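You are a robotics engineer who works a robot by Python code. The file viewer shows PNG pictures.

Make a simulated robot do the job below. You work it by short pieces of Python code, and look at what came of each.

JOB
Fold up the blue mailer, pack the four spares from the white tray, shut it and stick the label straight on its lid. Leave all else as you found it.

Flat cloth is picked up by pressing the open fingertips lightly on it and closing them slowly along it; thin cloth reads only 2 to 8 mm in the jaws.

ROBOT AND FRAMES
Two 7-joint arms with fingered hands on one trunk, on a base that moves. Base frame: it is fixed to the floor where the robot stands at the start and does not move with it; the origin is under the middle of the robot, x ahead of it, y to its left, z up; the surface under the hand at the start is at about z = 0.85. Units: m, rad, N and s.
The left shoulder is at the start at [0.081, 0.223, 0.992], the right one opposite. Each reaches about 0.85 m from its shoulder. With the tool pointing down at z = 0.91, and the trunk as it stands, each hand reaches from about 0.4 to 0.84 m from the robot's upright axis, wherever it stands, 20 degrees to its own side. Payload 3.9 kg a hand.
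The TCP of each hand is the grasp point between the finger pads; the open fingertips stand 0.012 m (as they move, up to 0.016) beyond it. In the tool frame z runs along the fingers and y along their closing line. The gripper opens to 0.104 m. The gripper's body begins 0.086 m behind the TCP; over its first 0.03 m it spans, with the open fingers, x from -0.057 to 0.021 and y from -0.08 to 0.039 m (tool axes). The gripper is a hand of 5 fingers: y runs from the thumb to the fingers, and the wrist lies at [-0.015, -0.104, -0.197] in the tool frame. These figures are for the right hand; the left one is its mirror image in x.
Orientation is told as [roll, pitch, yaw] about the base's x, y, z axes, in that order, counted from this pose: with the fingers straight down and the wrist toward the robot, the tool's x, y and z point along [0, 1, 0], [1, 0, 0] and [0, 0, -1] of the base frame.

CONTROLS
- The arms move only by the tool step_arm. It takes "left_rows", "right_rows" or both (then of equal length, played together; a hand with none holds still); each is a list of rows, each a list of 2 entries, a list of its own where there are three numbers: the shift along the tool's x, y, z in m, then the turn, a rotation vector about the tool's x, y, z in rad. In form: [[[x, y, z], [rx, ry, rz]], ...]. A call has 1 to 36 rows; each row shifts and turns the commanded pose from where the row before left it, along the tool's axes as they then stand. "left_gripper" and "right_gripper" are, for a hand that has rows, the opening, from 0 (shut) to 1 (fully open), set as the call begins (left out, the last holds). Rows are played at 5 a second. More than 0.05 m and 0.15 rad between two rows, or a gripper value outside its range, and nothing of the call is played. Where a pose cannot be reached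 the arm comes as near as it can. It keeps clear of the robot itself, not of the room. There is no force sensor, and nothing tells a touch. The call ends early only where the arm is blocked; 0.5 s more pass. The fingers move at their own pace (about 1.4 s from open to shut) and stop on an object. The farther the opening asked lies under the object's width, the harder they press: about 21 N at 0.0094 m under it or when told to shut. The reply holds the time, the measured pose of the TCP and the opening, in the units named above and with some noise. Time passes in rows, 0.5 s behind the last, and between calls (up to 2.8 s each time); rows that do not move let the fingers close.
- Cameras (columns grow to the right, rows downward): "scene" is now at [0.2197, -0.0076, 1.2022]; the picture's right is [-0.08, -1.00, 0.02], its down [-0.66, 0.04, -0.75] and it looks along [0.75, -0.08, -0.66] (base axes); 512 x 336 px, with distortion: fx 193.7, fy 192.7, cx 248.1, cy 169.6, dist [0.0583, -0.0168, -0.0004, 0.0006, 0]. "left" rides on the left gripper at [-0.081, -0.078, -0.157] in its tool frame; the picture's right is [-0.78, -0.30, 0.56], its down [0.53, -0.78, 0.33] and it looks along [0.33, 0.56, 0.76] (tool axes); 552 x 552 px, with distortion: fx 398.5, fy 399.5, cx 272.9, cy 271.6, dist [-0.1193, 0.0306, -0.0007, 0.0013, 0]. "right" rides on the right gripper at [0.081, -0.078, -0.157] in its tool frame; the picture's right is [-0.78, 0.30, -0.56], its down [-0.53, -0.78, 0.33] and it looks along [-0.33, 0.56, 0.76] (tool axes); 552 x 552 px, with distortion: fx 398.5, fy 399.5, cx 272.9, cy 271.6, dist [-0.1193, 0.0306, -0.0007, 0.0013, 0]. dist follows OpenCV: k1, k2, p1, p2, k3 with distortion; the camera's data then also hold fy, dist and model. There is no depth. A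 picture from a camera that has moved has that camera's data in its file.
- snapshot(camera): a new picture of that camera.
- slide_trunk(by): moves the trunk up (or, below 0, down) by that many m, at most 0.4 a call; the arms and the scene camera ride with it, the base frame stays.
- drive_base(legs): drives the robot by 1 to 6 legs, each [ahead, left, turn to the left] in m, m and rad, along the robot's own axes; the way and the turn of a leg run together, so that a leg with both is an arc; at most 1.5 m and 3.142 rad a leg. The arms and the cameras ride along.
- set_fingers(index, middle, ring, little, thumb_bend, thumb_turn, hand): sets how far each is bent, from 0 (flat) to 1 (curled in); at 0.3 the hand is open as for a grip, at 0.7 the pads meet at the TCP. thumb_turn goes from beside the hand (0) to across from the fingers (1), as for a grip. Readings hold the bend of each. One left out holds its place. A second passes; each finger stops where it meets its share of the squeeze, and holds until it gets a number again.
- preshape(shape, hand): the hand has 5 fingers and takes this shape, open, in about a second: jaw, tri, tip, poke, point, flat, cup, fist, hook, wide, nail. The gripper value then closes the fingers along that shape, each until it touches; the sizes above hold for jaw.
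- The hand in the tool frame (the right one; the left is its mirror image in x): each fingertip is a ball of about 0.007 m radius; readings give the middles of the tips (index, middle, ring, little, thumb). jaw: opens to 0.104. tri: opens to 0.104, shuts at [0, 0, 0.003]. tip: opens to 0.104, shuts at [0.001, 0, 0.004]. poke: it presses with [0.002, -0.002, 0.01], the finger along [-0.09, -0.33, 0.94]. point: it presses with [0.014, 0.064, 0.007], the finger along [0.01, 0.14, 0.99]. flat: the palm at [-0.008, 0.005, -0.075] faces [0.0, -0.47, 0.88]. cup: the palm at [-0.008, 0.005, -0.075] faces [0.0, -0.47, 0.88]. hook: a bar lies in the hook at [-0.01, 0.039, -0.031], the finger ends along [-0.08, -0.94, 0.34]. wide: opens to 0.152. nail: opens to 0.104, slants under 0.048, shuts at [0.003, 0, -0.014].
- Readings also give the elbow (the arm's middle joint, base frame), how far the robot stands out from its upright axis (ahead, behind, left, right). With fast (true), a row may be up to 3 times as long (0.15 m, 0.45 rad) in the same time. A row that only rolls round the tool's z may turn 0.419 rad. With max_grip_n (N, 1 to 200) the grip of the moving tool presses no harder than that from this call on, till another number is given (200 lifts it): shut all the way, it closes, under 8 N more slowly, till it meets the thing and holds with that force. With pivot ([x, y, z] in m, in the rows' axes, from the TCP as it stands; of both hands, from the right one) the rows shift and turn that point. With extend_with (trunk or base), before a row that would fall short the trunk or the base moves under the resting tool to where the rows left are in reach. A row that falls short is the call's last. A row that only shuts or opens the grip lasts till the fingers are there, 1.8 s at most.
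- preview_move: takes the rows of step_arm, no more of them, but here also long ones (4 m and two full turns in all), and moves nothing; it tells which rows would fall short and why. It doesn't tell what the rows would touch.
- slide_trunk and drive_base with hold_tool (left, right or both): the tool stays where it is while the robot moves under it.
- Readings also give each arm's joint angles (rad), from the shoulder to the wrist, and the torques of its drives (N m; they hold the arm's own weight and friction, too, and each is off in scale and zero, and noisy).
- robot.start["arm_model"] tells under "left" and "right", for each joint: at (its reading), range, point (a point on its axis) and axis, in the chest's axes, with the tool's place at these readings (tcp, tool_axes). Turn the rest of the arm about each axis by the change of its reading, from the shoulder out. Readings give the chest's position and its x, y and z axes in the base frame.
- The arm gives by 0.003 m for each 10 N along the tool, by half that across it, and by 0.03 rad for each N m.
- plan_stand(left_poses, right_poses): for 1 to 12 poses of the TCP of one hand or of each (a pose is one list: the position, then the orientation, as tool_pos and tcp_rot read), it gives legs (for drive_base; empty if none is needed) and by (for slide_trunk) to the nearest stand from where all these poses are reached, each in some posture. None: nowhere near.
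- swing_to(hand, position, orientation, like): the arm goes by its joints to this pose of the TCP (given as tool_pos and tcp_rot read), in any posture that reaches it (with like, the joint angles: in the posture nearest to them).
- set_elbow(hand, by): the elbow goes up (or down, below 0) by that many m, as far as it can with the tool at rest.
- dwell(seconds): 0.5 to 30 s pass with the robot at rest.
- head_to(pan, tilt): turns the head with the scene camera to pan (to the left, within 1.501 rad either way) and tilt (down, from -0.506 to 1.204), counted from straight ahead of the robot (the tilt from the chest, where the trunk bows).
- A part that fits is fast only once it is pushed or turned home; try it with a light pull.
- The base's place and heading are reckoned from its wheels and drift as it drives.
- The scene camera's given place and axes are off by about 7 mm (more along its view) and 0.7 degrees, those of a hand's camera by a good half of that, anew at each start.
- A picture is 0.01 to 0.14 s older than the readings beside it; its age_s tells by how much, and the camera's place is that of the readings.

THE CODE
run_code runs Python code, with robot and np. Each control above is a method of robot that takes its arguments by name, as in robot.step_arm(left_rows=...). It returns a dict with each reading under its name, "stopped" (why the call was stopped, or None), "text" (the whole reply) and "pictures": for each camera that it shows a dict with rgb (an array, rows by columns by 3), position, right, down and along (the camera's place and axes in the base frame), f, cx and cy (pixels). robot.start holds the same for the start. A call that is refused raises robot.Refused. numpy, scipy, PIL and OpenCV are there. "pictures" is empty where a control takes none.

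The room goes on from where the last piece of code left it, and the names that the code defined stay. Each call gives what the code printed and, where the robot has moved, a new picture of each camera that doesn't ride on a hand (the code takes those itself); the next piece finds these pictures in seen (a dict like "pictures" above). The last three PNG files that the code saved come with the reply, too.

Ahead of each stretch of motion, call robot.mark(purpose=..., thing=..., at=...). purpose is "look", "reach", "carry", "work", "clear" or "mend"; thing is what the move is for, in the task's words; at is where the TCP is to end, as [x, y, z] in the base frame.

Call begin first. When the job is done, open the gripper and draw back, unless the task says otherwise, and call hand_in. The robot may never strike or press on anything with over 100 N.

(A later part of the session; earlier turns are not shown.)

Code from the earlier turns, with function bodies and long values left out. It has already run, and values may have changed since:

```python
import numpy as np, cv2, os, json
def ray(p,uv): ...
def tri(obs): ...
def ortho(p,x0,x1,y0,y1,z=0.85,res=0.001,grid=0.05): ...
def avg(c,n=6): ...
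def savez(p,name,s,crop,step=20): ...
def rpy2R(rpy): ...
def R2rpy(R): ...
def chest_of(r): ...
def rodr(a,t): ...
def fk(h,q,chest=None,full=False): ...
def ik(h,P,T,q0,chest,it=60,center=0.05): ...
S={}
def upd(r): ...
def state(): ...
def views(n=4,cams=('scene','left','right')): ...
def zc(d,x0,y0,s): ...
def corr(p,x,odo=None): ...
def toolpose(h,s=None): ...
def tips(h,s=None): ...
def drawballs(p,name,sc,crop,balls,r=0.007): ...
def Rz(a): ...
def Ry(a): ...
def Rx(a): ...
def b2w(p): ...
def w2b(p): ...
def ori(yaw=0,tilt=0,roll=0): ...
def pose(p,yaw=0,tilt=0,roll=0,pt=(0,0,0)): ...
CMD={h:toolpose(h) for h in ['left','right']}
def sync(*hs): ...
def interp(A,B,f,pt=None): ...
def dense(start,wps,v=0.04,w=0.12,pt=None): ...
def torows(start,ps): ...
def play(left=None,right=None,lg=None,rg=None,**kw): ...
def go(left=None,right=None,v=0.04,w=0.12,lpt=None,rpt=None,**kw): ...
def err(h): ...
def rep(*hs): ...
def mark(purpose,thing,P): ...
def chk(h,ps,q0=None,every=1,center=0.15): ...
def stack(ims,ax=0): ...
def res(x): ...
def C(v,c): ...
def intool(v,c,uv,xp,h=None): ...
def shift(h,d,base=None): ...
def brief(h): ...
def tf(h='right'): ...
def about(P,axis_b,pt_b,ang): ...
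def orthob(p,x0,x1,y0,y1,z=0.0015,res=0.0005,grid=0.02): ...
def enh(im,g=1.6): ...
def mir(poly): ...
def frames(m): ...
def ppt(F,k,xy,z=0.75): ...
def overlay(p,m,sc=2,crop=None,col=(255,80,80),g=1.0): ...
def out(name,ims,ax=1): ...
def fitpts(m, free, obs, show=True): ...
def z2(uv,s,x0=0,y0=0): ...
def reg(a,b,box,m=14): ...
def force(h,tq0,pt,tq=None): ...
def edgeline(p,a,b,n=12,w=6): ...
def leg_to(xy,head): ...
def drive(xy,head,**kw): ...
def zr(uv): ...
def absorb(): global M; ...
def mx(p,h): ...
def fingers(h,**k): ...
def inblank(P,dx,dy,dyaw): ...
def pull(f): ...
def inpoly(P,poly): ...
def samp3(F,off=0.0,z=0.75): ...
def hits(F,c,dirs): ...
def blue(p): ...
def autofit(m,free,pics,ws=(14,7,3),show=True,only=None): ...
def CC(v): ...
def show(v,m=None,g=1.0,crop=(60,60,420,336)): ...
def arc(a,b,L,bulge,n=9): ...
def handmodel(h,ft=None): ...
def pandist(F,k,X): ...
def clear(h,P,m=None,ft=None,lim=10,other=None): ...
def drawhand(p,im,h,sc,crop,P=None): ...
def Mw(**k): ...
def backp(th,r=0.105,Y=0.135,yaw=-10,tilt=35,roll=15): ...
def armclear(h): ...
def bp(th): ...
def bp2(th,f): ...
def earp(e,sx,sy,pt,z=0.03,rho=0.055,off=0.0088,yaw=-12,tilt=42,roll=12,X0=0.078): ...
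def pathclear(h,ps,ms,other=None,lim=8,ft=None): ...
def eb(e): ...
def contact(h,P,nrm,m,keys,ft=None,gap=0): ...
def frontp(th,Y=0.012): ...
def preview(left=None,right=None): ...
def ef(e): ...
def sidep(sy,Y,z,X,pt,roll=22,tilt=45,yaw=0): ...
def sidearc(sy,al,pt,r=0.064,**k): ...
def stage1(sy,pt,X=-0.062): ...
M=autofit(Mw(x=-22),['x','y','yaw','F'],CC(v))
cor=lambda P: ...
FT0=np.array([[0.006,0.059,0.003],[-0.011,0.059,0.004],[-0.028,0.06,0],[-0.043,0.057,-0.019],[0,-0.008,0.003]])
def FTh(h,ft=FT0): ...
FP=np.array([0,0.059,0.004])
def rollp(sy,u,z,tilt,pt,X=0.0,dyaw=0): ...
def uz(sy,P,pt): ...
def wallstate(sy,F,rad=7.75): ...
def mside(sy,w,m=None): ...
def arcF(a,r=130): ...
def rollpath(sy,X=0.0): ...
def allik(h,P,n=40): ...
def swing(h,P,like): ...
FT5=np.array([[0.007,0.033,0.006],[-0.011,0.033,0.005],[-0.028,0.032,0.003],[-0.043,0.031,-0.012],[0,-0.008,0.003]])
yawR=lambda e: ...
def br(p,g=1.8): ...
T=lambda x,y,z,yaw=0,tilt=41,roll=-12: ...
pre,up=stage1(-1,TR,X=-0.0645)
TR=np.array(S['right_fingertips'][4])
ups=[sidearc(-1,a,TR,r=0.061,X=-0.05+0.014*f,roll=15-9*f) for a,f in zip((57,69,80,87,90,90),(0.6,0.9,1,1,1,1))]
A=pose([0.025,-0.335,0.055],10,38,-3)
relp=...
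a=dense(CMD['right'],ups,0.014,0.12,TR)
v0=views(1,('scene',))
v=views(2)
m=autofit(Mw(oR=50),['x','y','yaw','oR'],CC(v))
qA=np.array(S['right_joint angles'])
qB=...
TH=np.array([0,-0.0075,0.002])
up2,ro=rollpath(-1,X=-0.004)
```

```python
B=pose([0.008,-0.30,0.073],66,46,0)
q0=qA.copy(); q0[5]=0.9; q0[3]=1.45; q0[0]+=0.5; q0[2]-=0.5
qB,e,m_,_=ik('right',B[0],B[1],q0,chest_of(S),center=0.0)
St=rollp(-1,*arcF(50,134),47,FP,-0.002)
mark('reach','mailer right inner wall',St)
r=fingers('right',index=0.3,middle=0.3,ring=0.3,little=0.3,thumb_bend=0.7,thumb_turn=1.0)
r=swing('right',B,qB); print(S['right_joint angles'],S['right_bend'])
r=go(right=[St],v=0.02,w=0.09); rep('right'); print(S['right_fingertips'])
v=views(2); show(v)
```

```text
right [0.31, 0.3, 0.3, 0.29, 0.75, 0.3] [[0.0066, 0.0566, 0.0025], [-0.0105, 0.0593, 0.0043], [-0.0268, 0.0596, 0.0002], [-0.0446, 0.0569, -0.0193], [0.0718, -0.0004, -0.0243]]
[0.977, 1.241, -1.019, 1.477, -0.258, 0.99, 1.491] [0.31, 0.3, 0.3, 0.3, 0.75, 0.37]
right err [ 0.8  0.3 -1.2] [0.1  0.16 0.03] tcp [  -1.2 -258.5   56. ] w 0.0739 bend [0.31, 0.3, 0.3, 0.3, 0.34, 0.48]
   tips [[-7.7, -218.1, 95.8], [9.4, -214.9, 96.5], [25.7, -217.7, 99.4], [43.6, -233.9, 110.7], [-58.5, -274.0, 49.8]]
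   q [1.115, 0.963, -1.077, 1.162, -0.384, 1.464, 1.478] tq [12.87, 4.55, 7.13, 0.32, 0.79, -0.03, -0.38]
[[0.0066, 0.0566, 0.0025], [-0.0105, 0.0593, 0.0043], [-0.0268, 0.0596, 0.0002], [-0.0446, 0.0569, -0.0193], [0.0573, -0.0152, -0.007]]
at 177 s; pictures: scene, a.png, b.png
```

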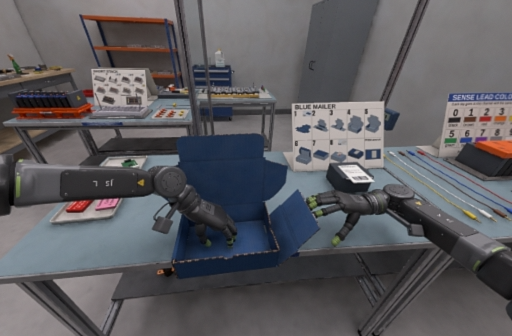

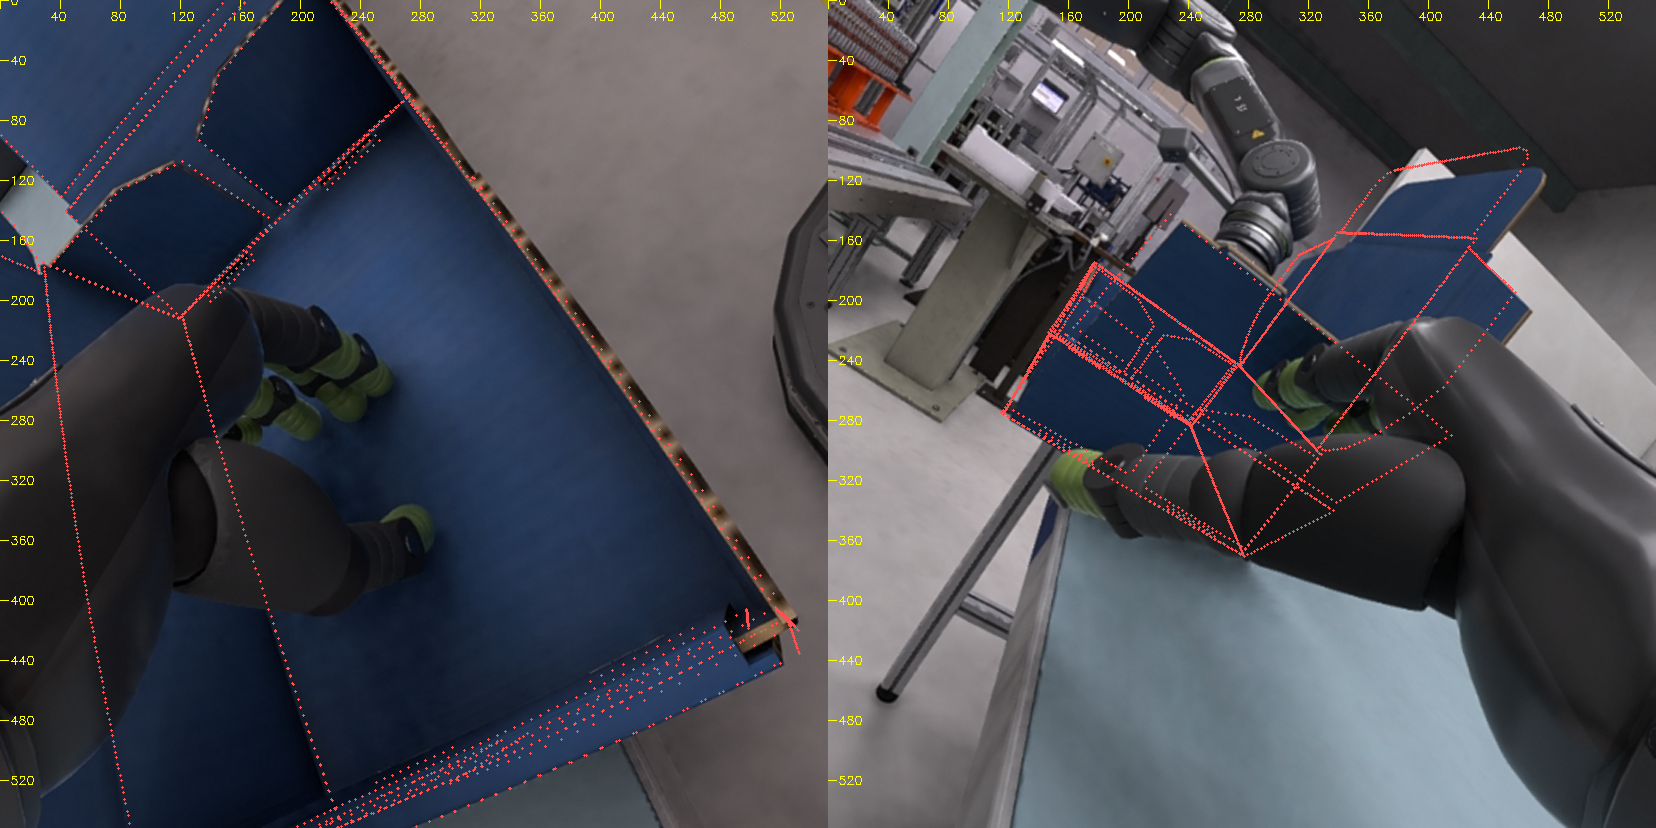

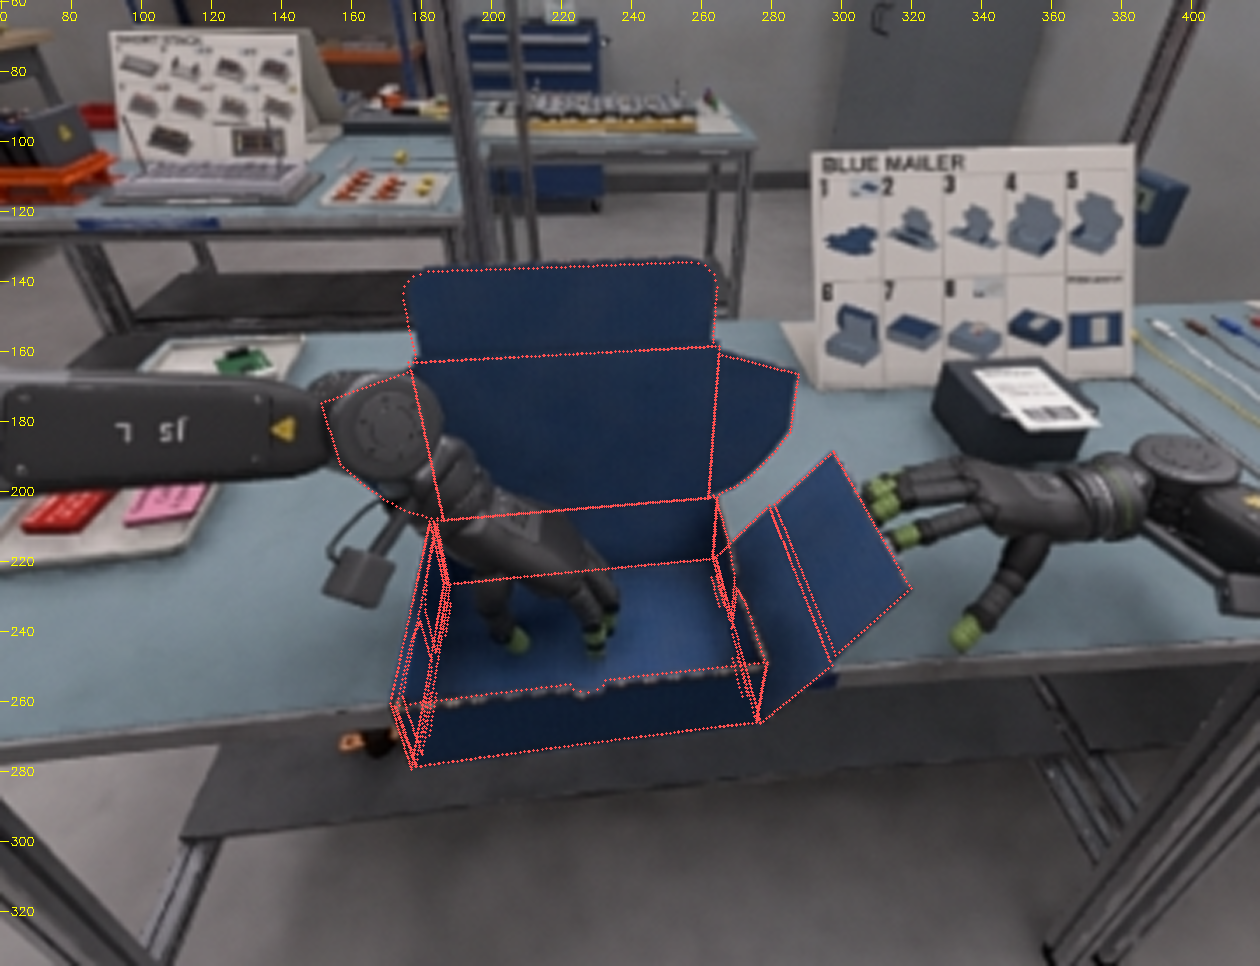

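```python
up2,ro=rollpath(-1,X=-0.002)
mark('work','mailer right side wall',up2[-1])
r=go(right=up2[1:],v=0.014,w=0.08); rep('right'); print(S['right_fingertips'])
v=views(2); w=wallstate(-1,uz(-1,toolpose('right'),FP)); print(w); show(v,mside(-1,w))
```

```text
right err [ 0.  -0.7  1.3] [ 0.44 -0.06  0.05] tcp [  -2.  -148.5   81.6] w 0.0492 bend [0.31, 0.3, 0.3, 0.31, 0.73, 1.0]
   tips [[-8.6, -115.2, 127.4], [11.6, -114.2, 131.1], [24.8, -115.4, 131.2], [40.0, -132.5, 138.2], [-2.4, -149.3, 74.4]]
   q [1.044, 0.866, -1.038, 1.377, -0.307, 1.199, 1.491] tq [13.14, 2.96, 7.12, 1.4, 0.68, -0.11, -0.32]
[[0.0066, 0.0566, 0.0025], [-0.0136, 0.0602, 0.0013], [-0.0268, 0.0596, 0.0002], [-0.042, 0.056, -0.0179], [0.0004, -0.0064, 0.0033]]
{'o': 90, 's': np.float64(10.75), 'i': np.float64(10.75), 'r': np.float64(46.93147345507502)}
at 180 s; pictures: scene, a.png, b.png
```

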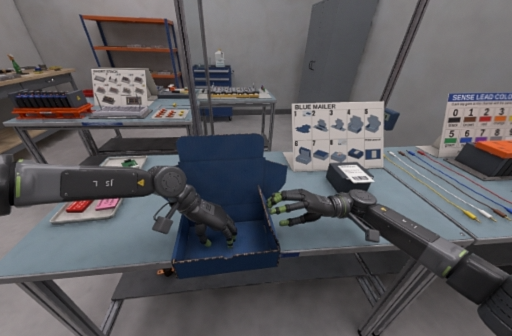

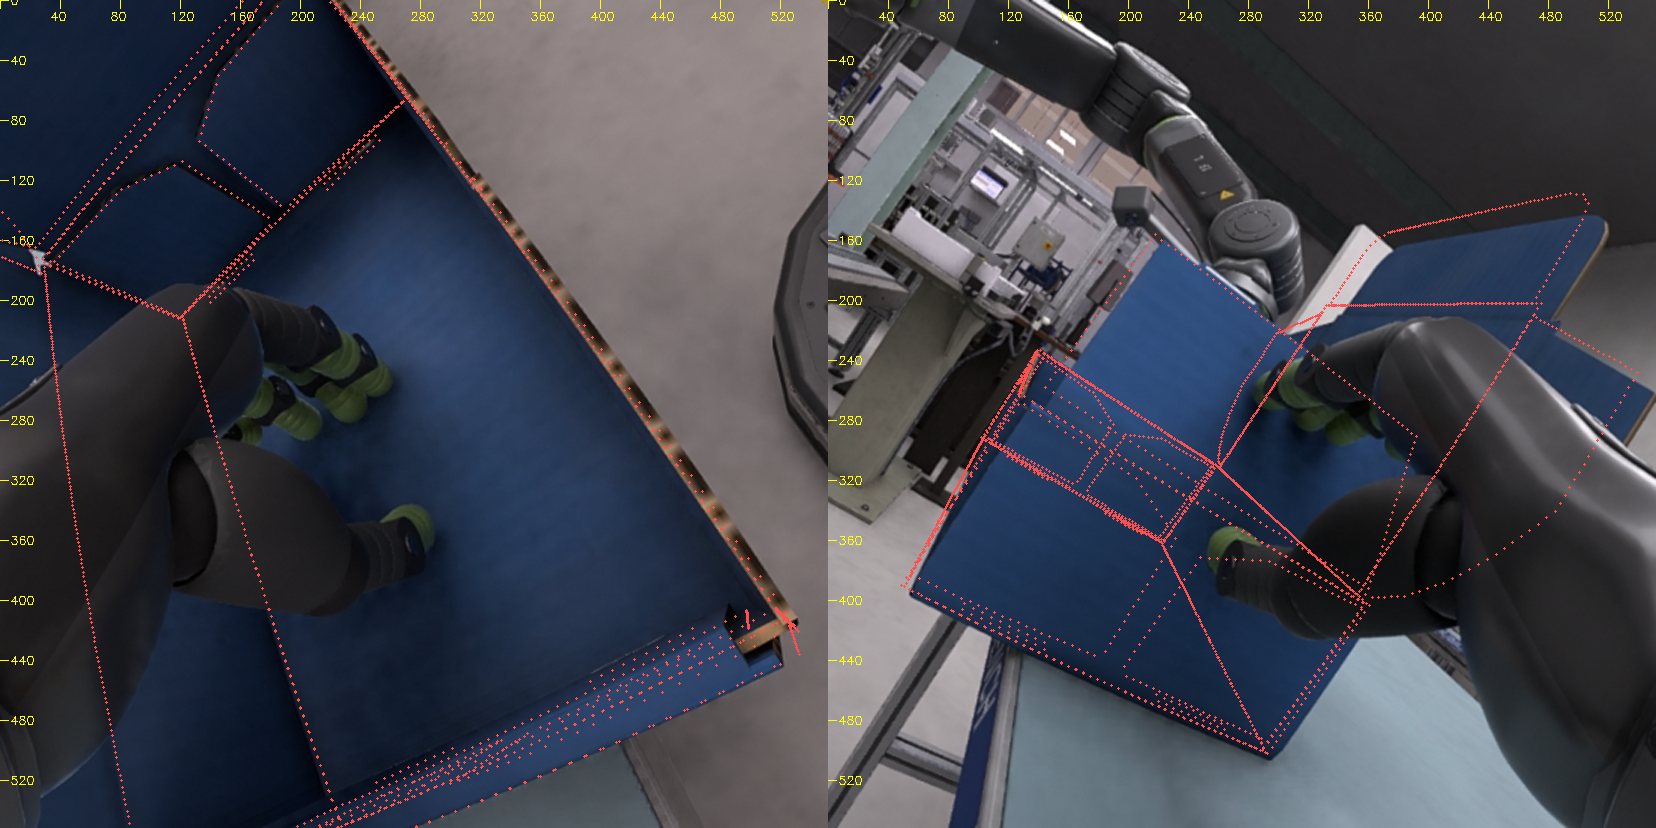

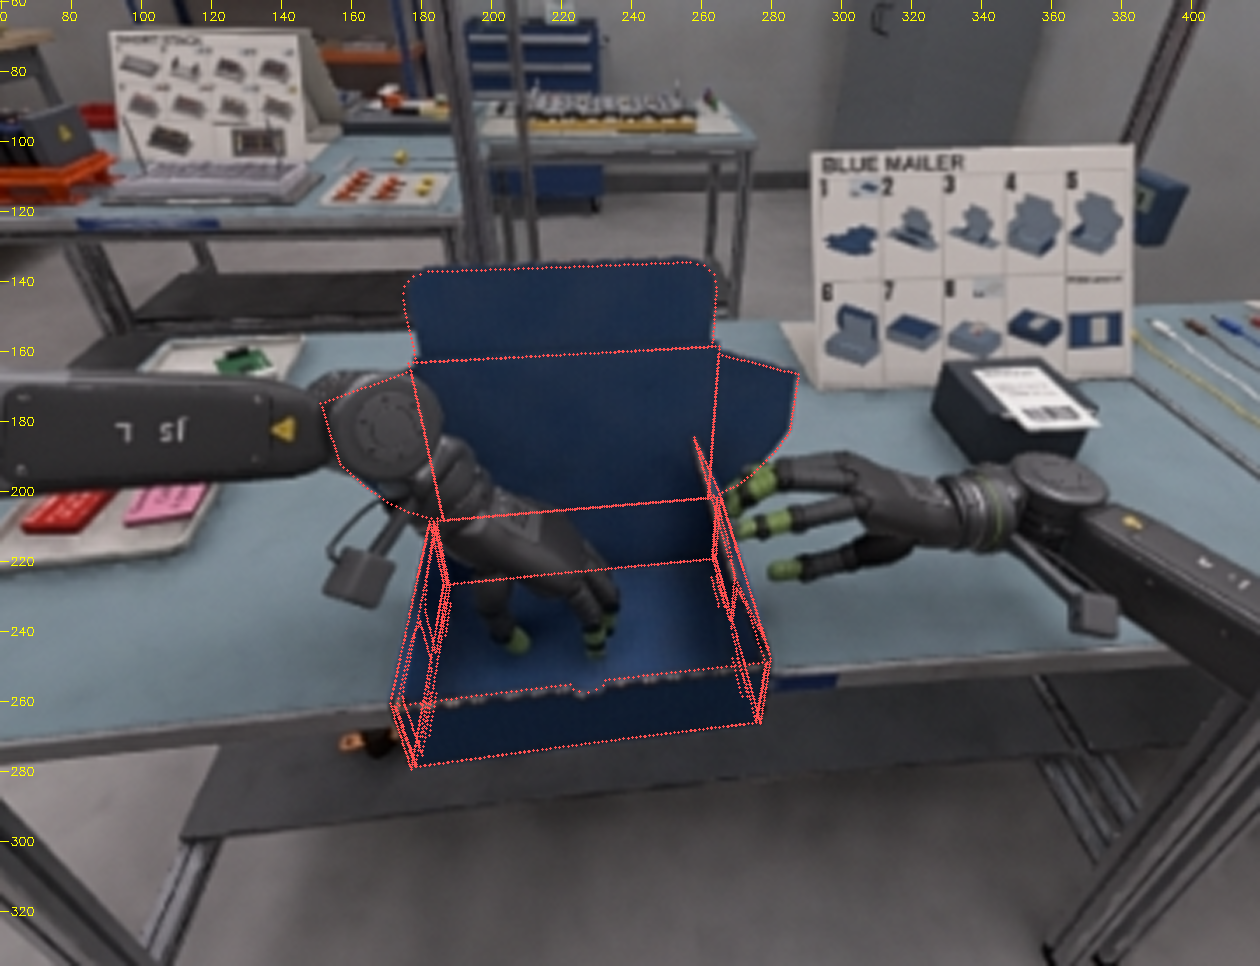

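```python
TH=np.array([0,-0.0072,0.003]); X0=-0.004
ro=[shift('right',[0,0,-0.0015],rollp(-1,u,z,t,TH,X0)) for u,z,t in ((-10,65,55),(-8.5,65,42),(-8.5,64,30),(-8.5,63,18),(-8.5,61,7),(-8.5,57,-2),(-8.5,52,-9))]
E=shift('right',[0,0,-0.0015],rollp(-1,-8.5,31,-19,TH,X0))
other=toolpose('left'); ok=True
for P,ft in [(p_,FT0) for p_ in ro]+[(E,FT5)]:
    w=wallstate(-1,uz(-1,P,ft[1])); c=clear('right',P,mside(-1,w),ft,lim=-2,other=other); cl=clear('left',other,mside(-1,w),lim=25); print(c,{k:x for k,x in cl.items() if 'iR' in k}); ok&=min(c.values())>12
if ok:
    mark('work','mailer right side wall',ro[-1])
    r=go(right=ro,v=0.012,w=0.085,rpt=TH); rep()
    v=views(2); w=wallstate(-1,uz(-1,toolpose('right'),FP)); print(w); show(v,mside(-1,w))
```

```text
{'other middletip-middle': 81} {}
{'other middletip-middle': 66} {}
{'other middletip-middle': 54} {}
{'other middletip-middle': 46} {}
{'other middletip-middle': 41} {}
{'other middle-middle': 40} {}
{'other middle-middle': 38} {}
{'other middle-middle': 38} {}
left err [-0.6 -2.8  8.8] [-1.6  -0.39  0.02] tcp [-2.3 46.  20.3] w 0.0455 bend [0.35, 0.36, 0.35, 0.36, 0.71, 1.0]
   tips [[-10.9, -5.7, 10.3], [3.3, -4.3, 10.9], [22.7, -7.7, 13.1], [38.9, -8.5, 31.3], [-0.9, 53.4, 19.2]]
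   q [2.016, 0.492, -2.143, 1.625, -0.85, 0.749, 2.302] tq [7.49, -0.97, 1.13, -0.36, -0.81, 0.3, -0.02]
right err [ 2.1 -0.6  1.5] [ 0.41 -0.11 -0.3 ] tcp [  -1.9 -125.    53.8] w 0.0488 bend [0.31, 0.3, 0.3, 0.31, 0.7, 1.0]
   tips [[-7.8, -68.5, 42.5], [10.0, -67.2, 40.5], [25.3, -66.2, 44.7], [40.4, -67.4, 64.2], [-2.3, -130.4, 54.3]]
   q [1.726, 0.688, -1.606, 1.614, -1.206, 1.187, 2.4] tq [12.92, -1.49, 6.1, -0.57, 0.04, -0.52, -0.28]
{'o': 90, 's': np.float64(67.0), 'i': np.float64(67.0), 'r': np.float64(62.21133594155673)}
at 184 s; pictures: scene, a.png, b.png
```

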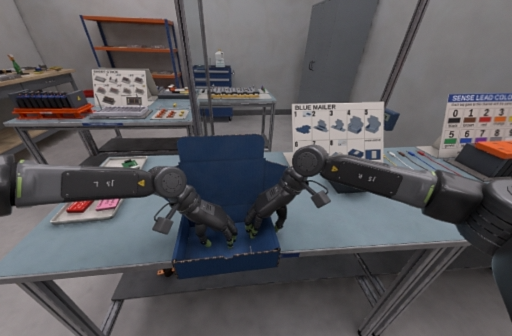

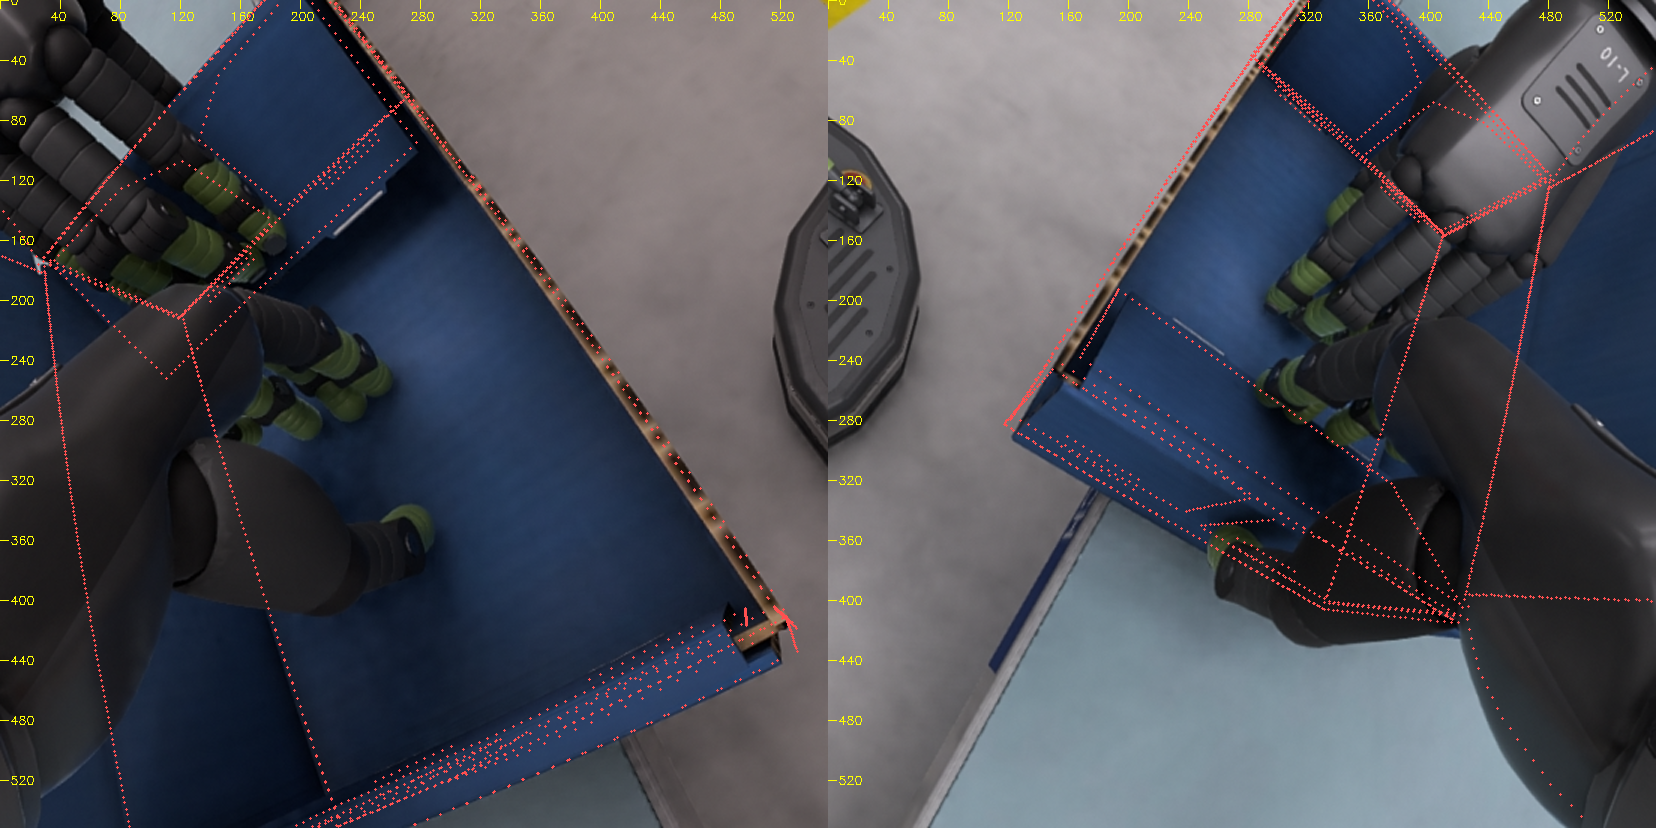

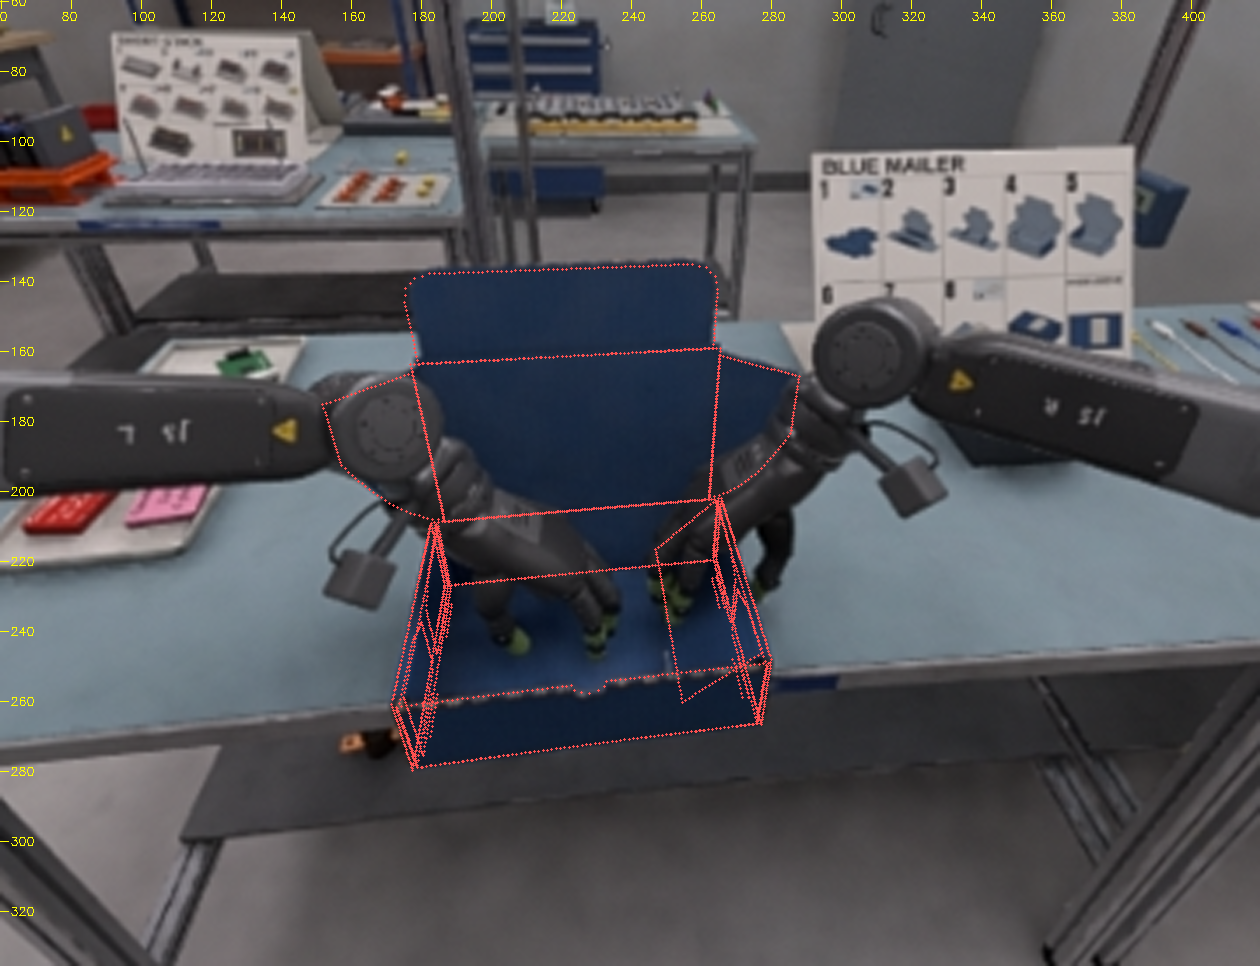

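```python
E=shift('right',[0,-0.001,-0.001],rollp(-1,-8.5,31,-19,TH,X0))
mark('work','mailer right side wall',E)
r=fingers('right',index=0.52,middle=0.52,ring=0.52,little=0.52)
r=go(right=[E],v=0.008,w=0.06,rpt=TH); rep('right')
v=views(2); out('c.png',savez(C(v,'left'),'tmp.jpg',3.5,(0,0,332,260),20)); out('a.png',savez(C(v,'right'),'tmp.jpg',3,(90,150,450,460),20))
```

```text
right [0.37, 0.47, 0.46, 0.42, 0.72, 1.0] [[0.0079, 0.049, 0.0048], [-0.0133, 0.0383, 0.0029], [-0.0291, 0.0369, 0.0032], [-0.0461, 0.0447, -0.0134], [0.002, -0.0024, 0.0004]]
right err [1.3 4.4 3.8] [ 0.38 -0.49  0.37] tcp [  -2.7 -120.9   34.3] w 0.0446 bend [0.37, 0.5, 0.5, 0.42, 0.68, 1.0]
   tips [[-10.7, -76.0, 14.0], [8.9, -89.6, 21.2], [25.3, -90.7, 22.4], [43.0, -73.9, 33.0], [0.8, -131.0, 35.6]]
   q [1.759, 0.595, -1.686, 1.602, -1.316, 1.236, 2.491] tq [13.62, 1.7, 5.33, -2.77, -0.89, 0.35, -0.32]
at 186 s; pictures: scene, c.png, a.png
```

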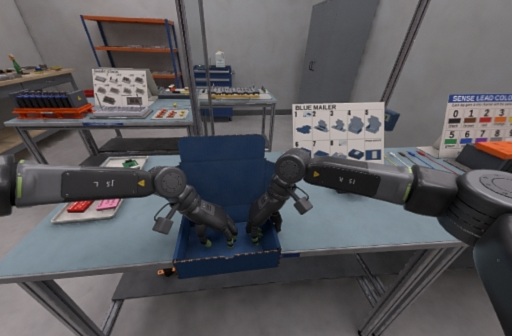

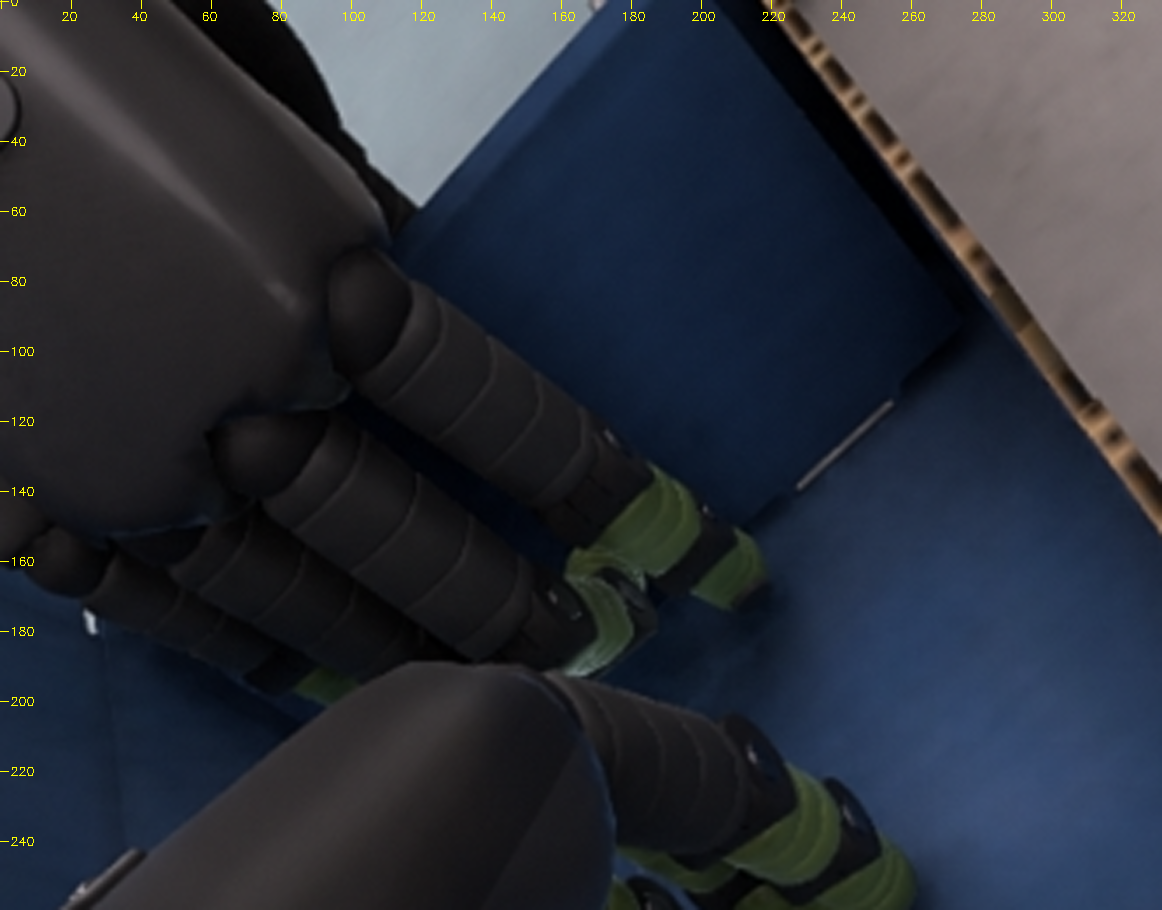

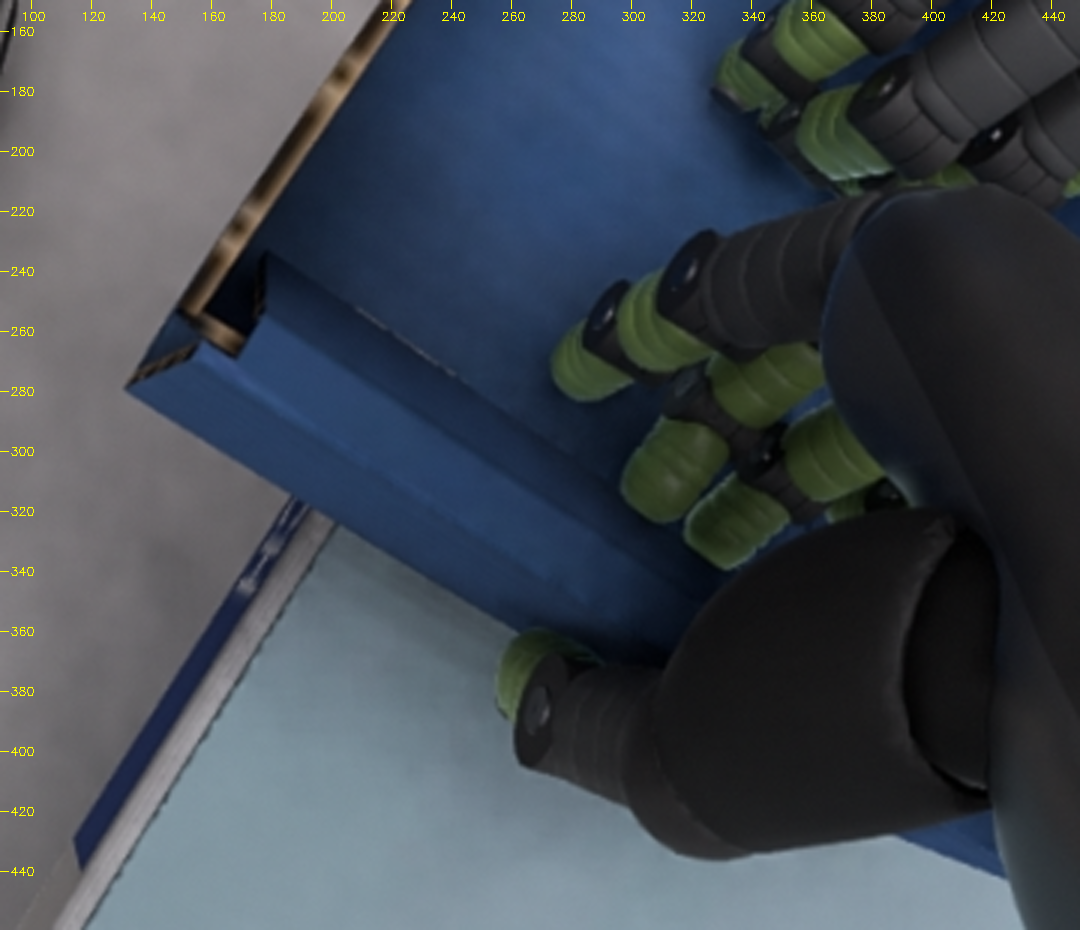

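```python
r=fingers('right',index=0.92,middle=0.92,ring=0.92,little=0.8)
for i in range(2):
    if S['right_width']>0.0105:
        r=upd(robot.dwell(seconds=0.8)); print(S['right_width'],S['right_bend'])
rep('right')
v=views(2); out('c.png',savez(C(v,'left'),'tmp.jpg',3.5,(0,0,332,260),20)); out('a.png',savez(C(v,'right'),'tmp.jpg',3,(90,150,450,460),20))
```

```text
right [0.5, 0.53, 0.54, 0.59, 0.7, 1.0] [[0.0109, 0.0304, 0.0065], [-0.0108, 0.0289, 0.0036], [-0.0278, 0.0267, 0.0018], [-0.0464, 0.018, -0.0086], [0.0021, -0.0101, 0.003]]
0.0217 [0.52, 0.55, 0.58, 0.61, 0.69, 1.0]
0.0193 [0.55, 0.57, 0.61, 0.63, 0.69, 1.0]
right err [2.2 3.9 1.6] [ 0.44 -0.05  0.28] tcp [  -1.8 -121.3   32.1] w 0.0193 bend [0.55, 0.57, 0.61, 0.63, 0.69, 1.0]
   tips [[-11.9, -101.8, 19.3], [8.7, -102.1, 18.9], [25.7, -103.5, 26.6], [43.9, -105.6, 36.3], [-1.6, -131.9, 32.4]]
   q [1.756, 0.592, -1.686, 1.595, -1.311, 1.236, 2.487] tq [14.03, 1.96, 5.09, -1.55, -0.51, 1.17, -0.09]
at 190 s; pictures: scene, c.png, a.png
```

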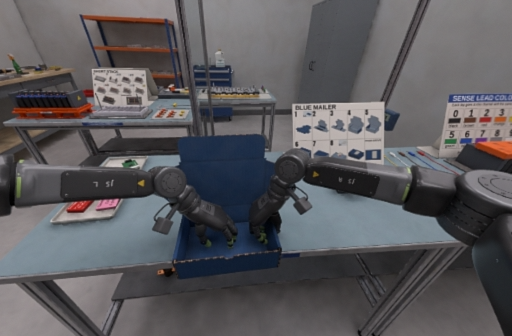

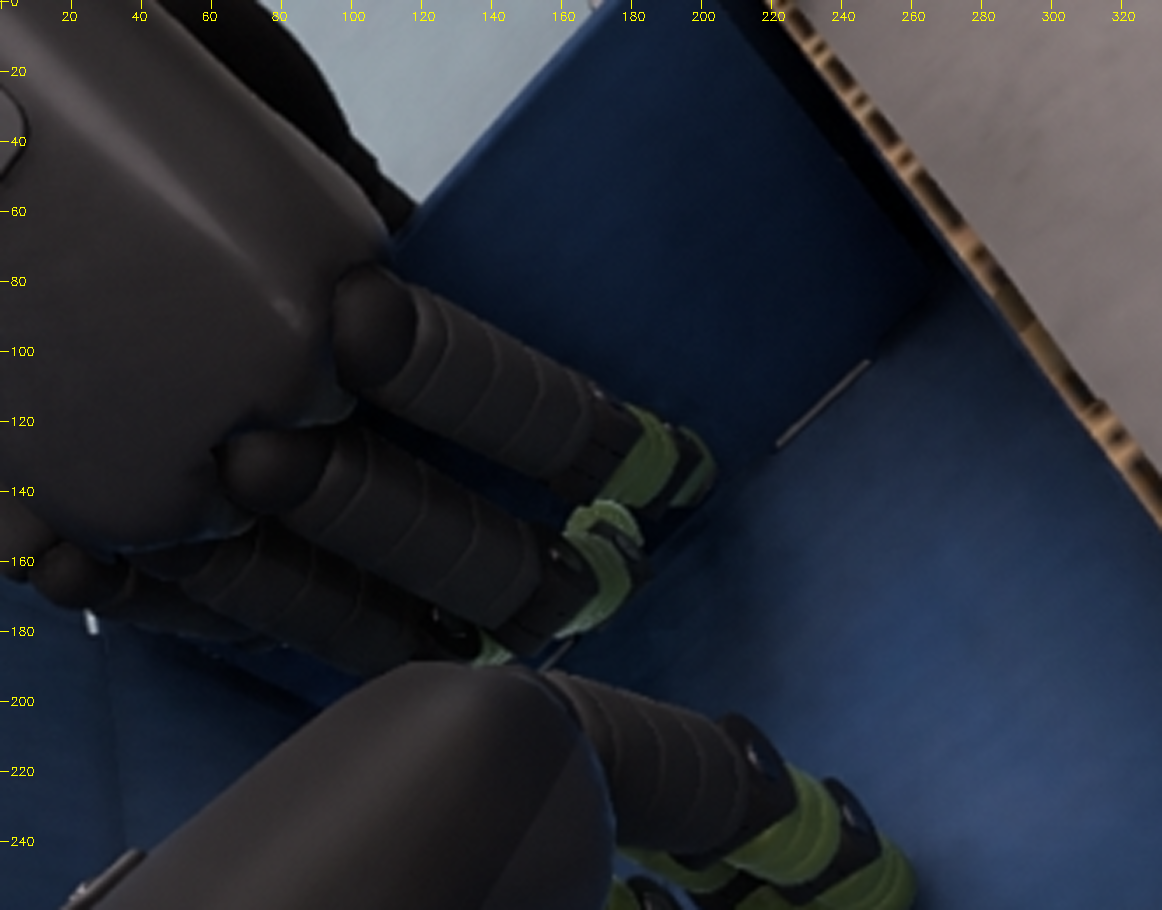

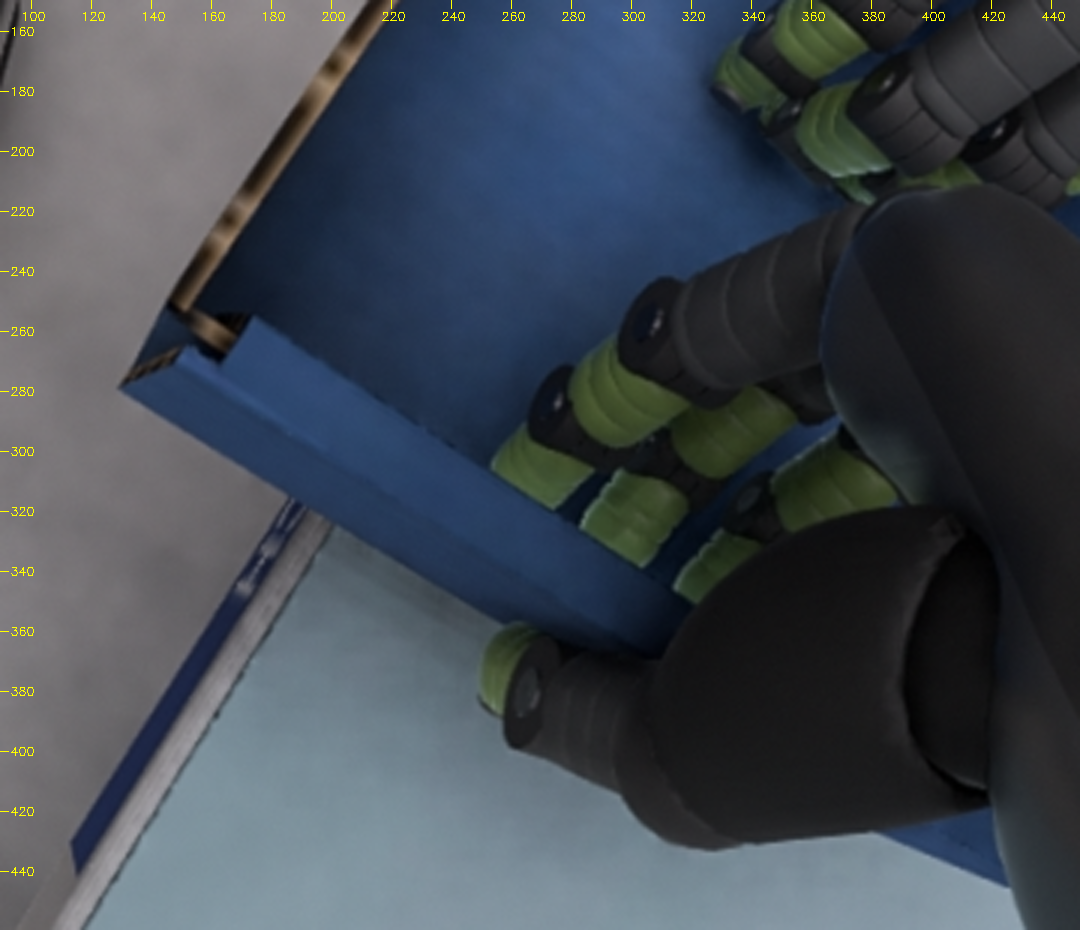

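```python
r=fingers('right',index=1.0,middle=1.0,ring=1.0,little=0.85); rep('right')
v=views(2); out('c.png',savez(C(v,'left'),'tmp.jpg',3.5,(0,0,332,260),20)); out('a.png',savez(C(v,'right'),'tmp.jpg',3,(90,150,450,460),20))
```

```text
right [0.58, 0.59, 0.64, 0.63, 0.72, 1.0] [[0.0066, 0.0188, 0.0063], [-0.0114, 0.0193, 0.0071], [-0.0283, 0.0164, -0.0007], [-0.0445, 0.0152, -0.0085], [-0.0012, -0.0064, 0.0026]]
right err [1.3 2.6 1.5] [0.38 0.11 0.28] tcp [  -2.7 -122.6   32. ] w 0.0121 bend [0.58, 0.59, 0.64, 0.63, 0.72, 1.0]
   tips [[-9.4, -106.8, 20.0], [8.6, -106.5, 19.1], [25.5, -106.7, 27.4], [41.7, -105.3, 35.1], [-1.4, -129.5, 31.6]]
   q [1.756, 0.593, -1.686, 1.595, -1.309, 1.241, 2.487] tq [14.88, 0.64, 5.97, -1.86, -0.31, 0.5, -0.12]
at 191 s; pictures: scene, c.png, a.png
```

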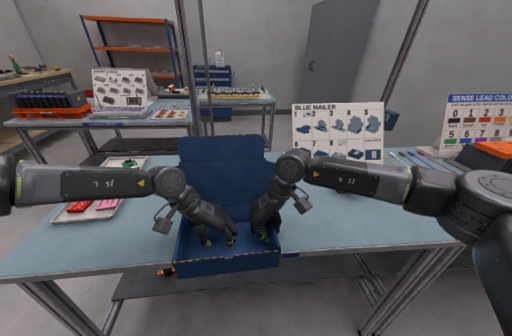

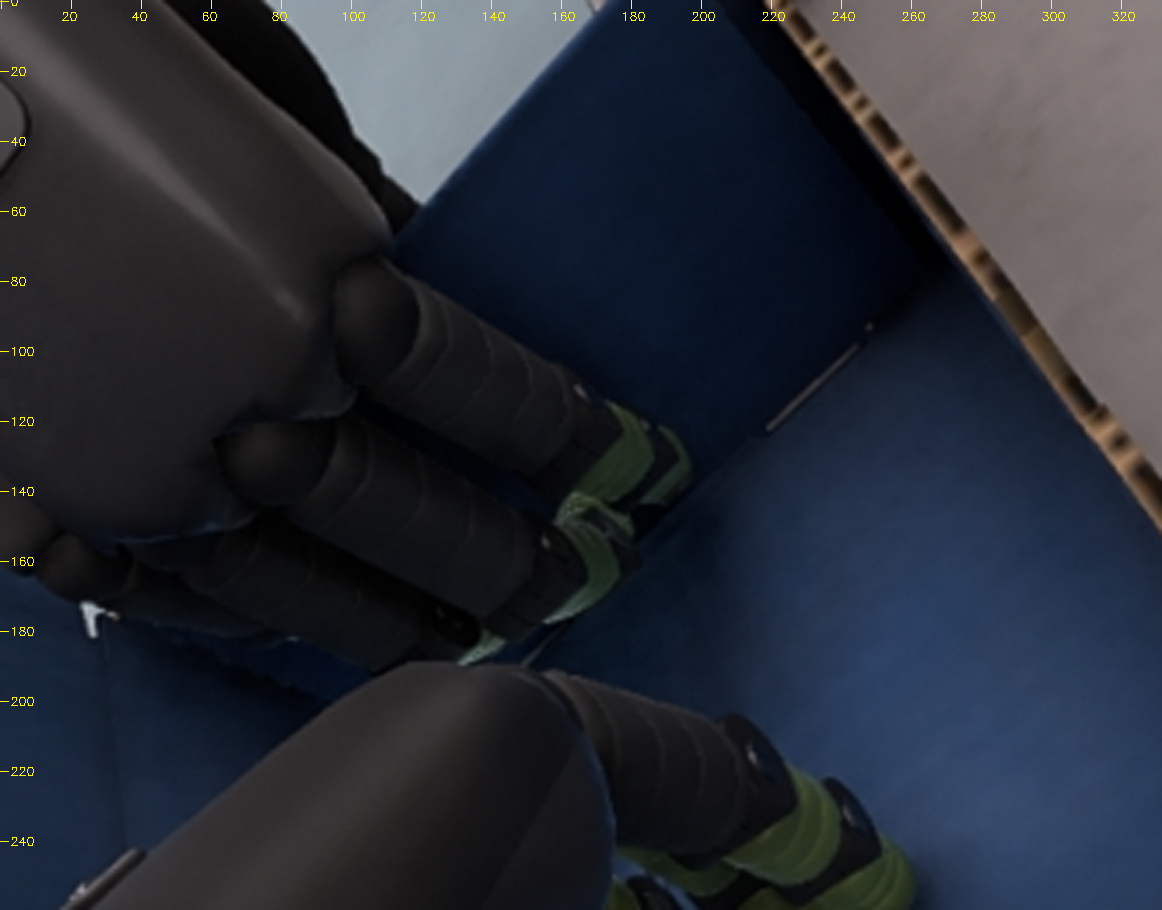

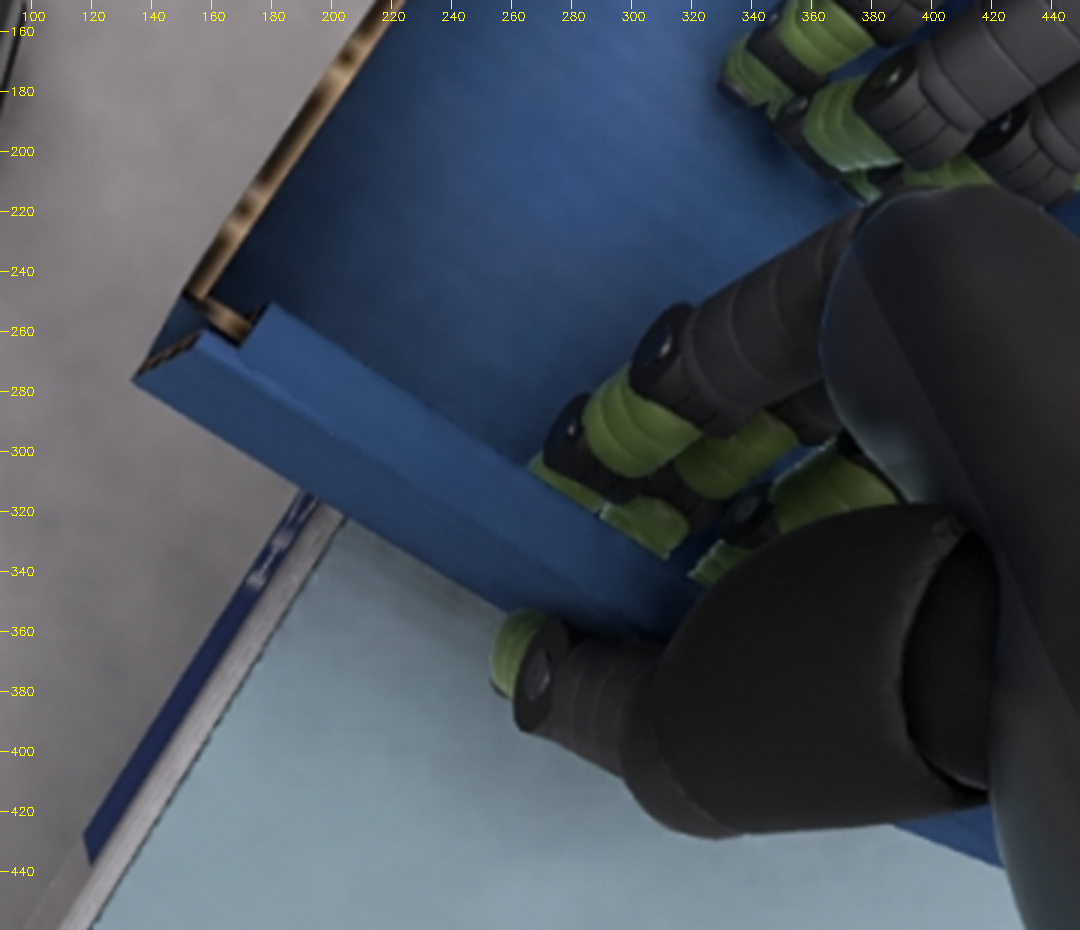

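```python
r=fingers('right',index=1.0,middle=1.0,ring=1.0,little=0.9); rep('right')
v=views(2); out('c.png',savez(br(C(v,'left')),'tmp.jpg',3.5,(0,0,332,260),20)); out('a.png',savez(C(v,'right'),'tmp.jpg',3,(90,150,450,460),20))
```

```text
right [0.65, 0.66, 0.71, 0.71, 0.7, 1.0] [[0.0055, 0.0111, 0.0047], [-0.0119, 0.011, 0.0051], [-0.0272, 0.0079, -0.0043], [-0.0389, 0.0043, -0.0112], [-0.0004, -0.0123, 0.0043]]
right err [ 1.4  4.  -1.3] [0.38 0.38 0.59] tcp [  -2.6 -121.2   29.2] w 0.0095 bend [0.65, 0.66, 0.71, 0.71, 0.7, 1.0]
   tips [[-8.3, -112.2, 21.2], [9.1, -112.3, 20.8], [24.5, -112.0, 30.6], [36.2, -113.1, 38.2], [-2.1, -134.2, 29.1]]
   q [1.752, 0.59, -1.688, 1.593, -1.307, 1.241, 2.48] tq [16.75, 2.43, 8.14, -2.75, -0.85, 0.51, -0.06]
at 192 s; pictures: scene, c.png, a.png
```

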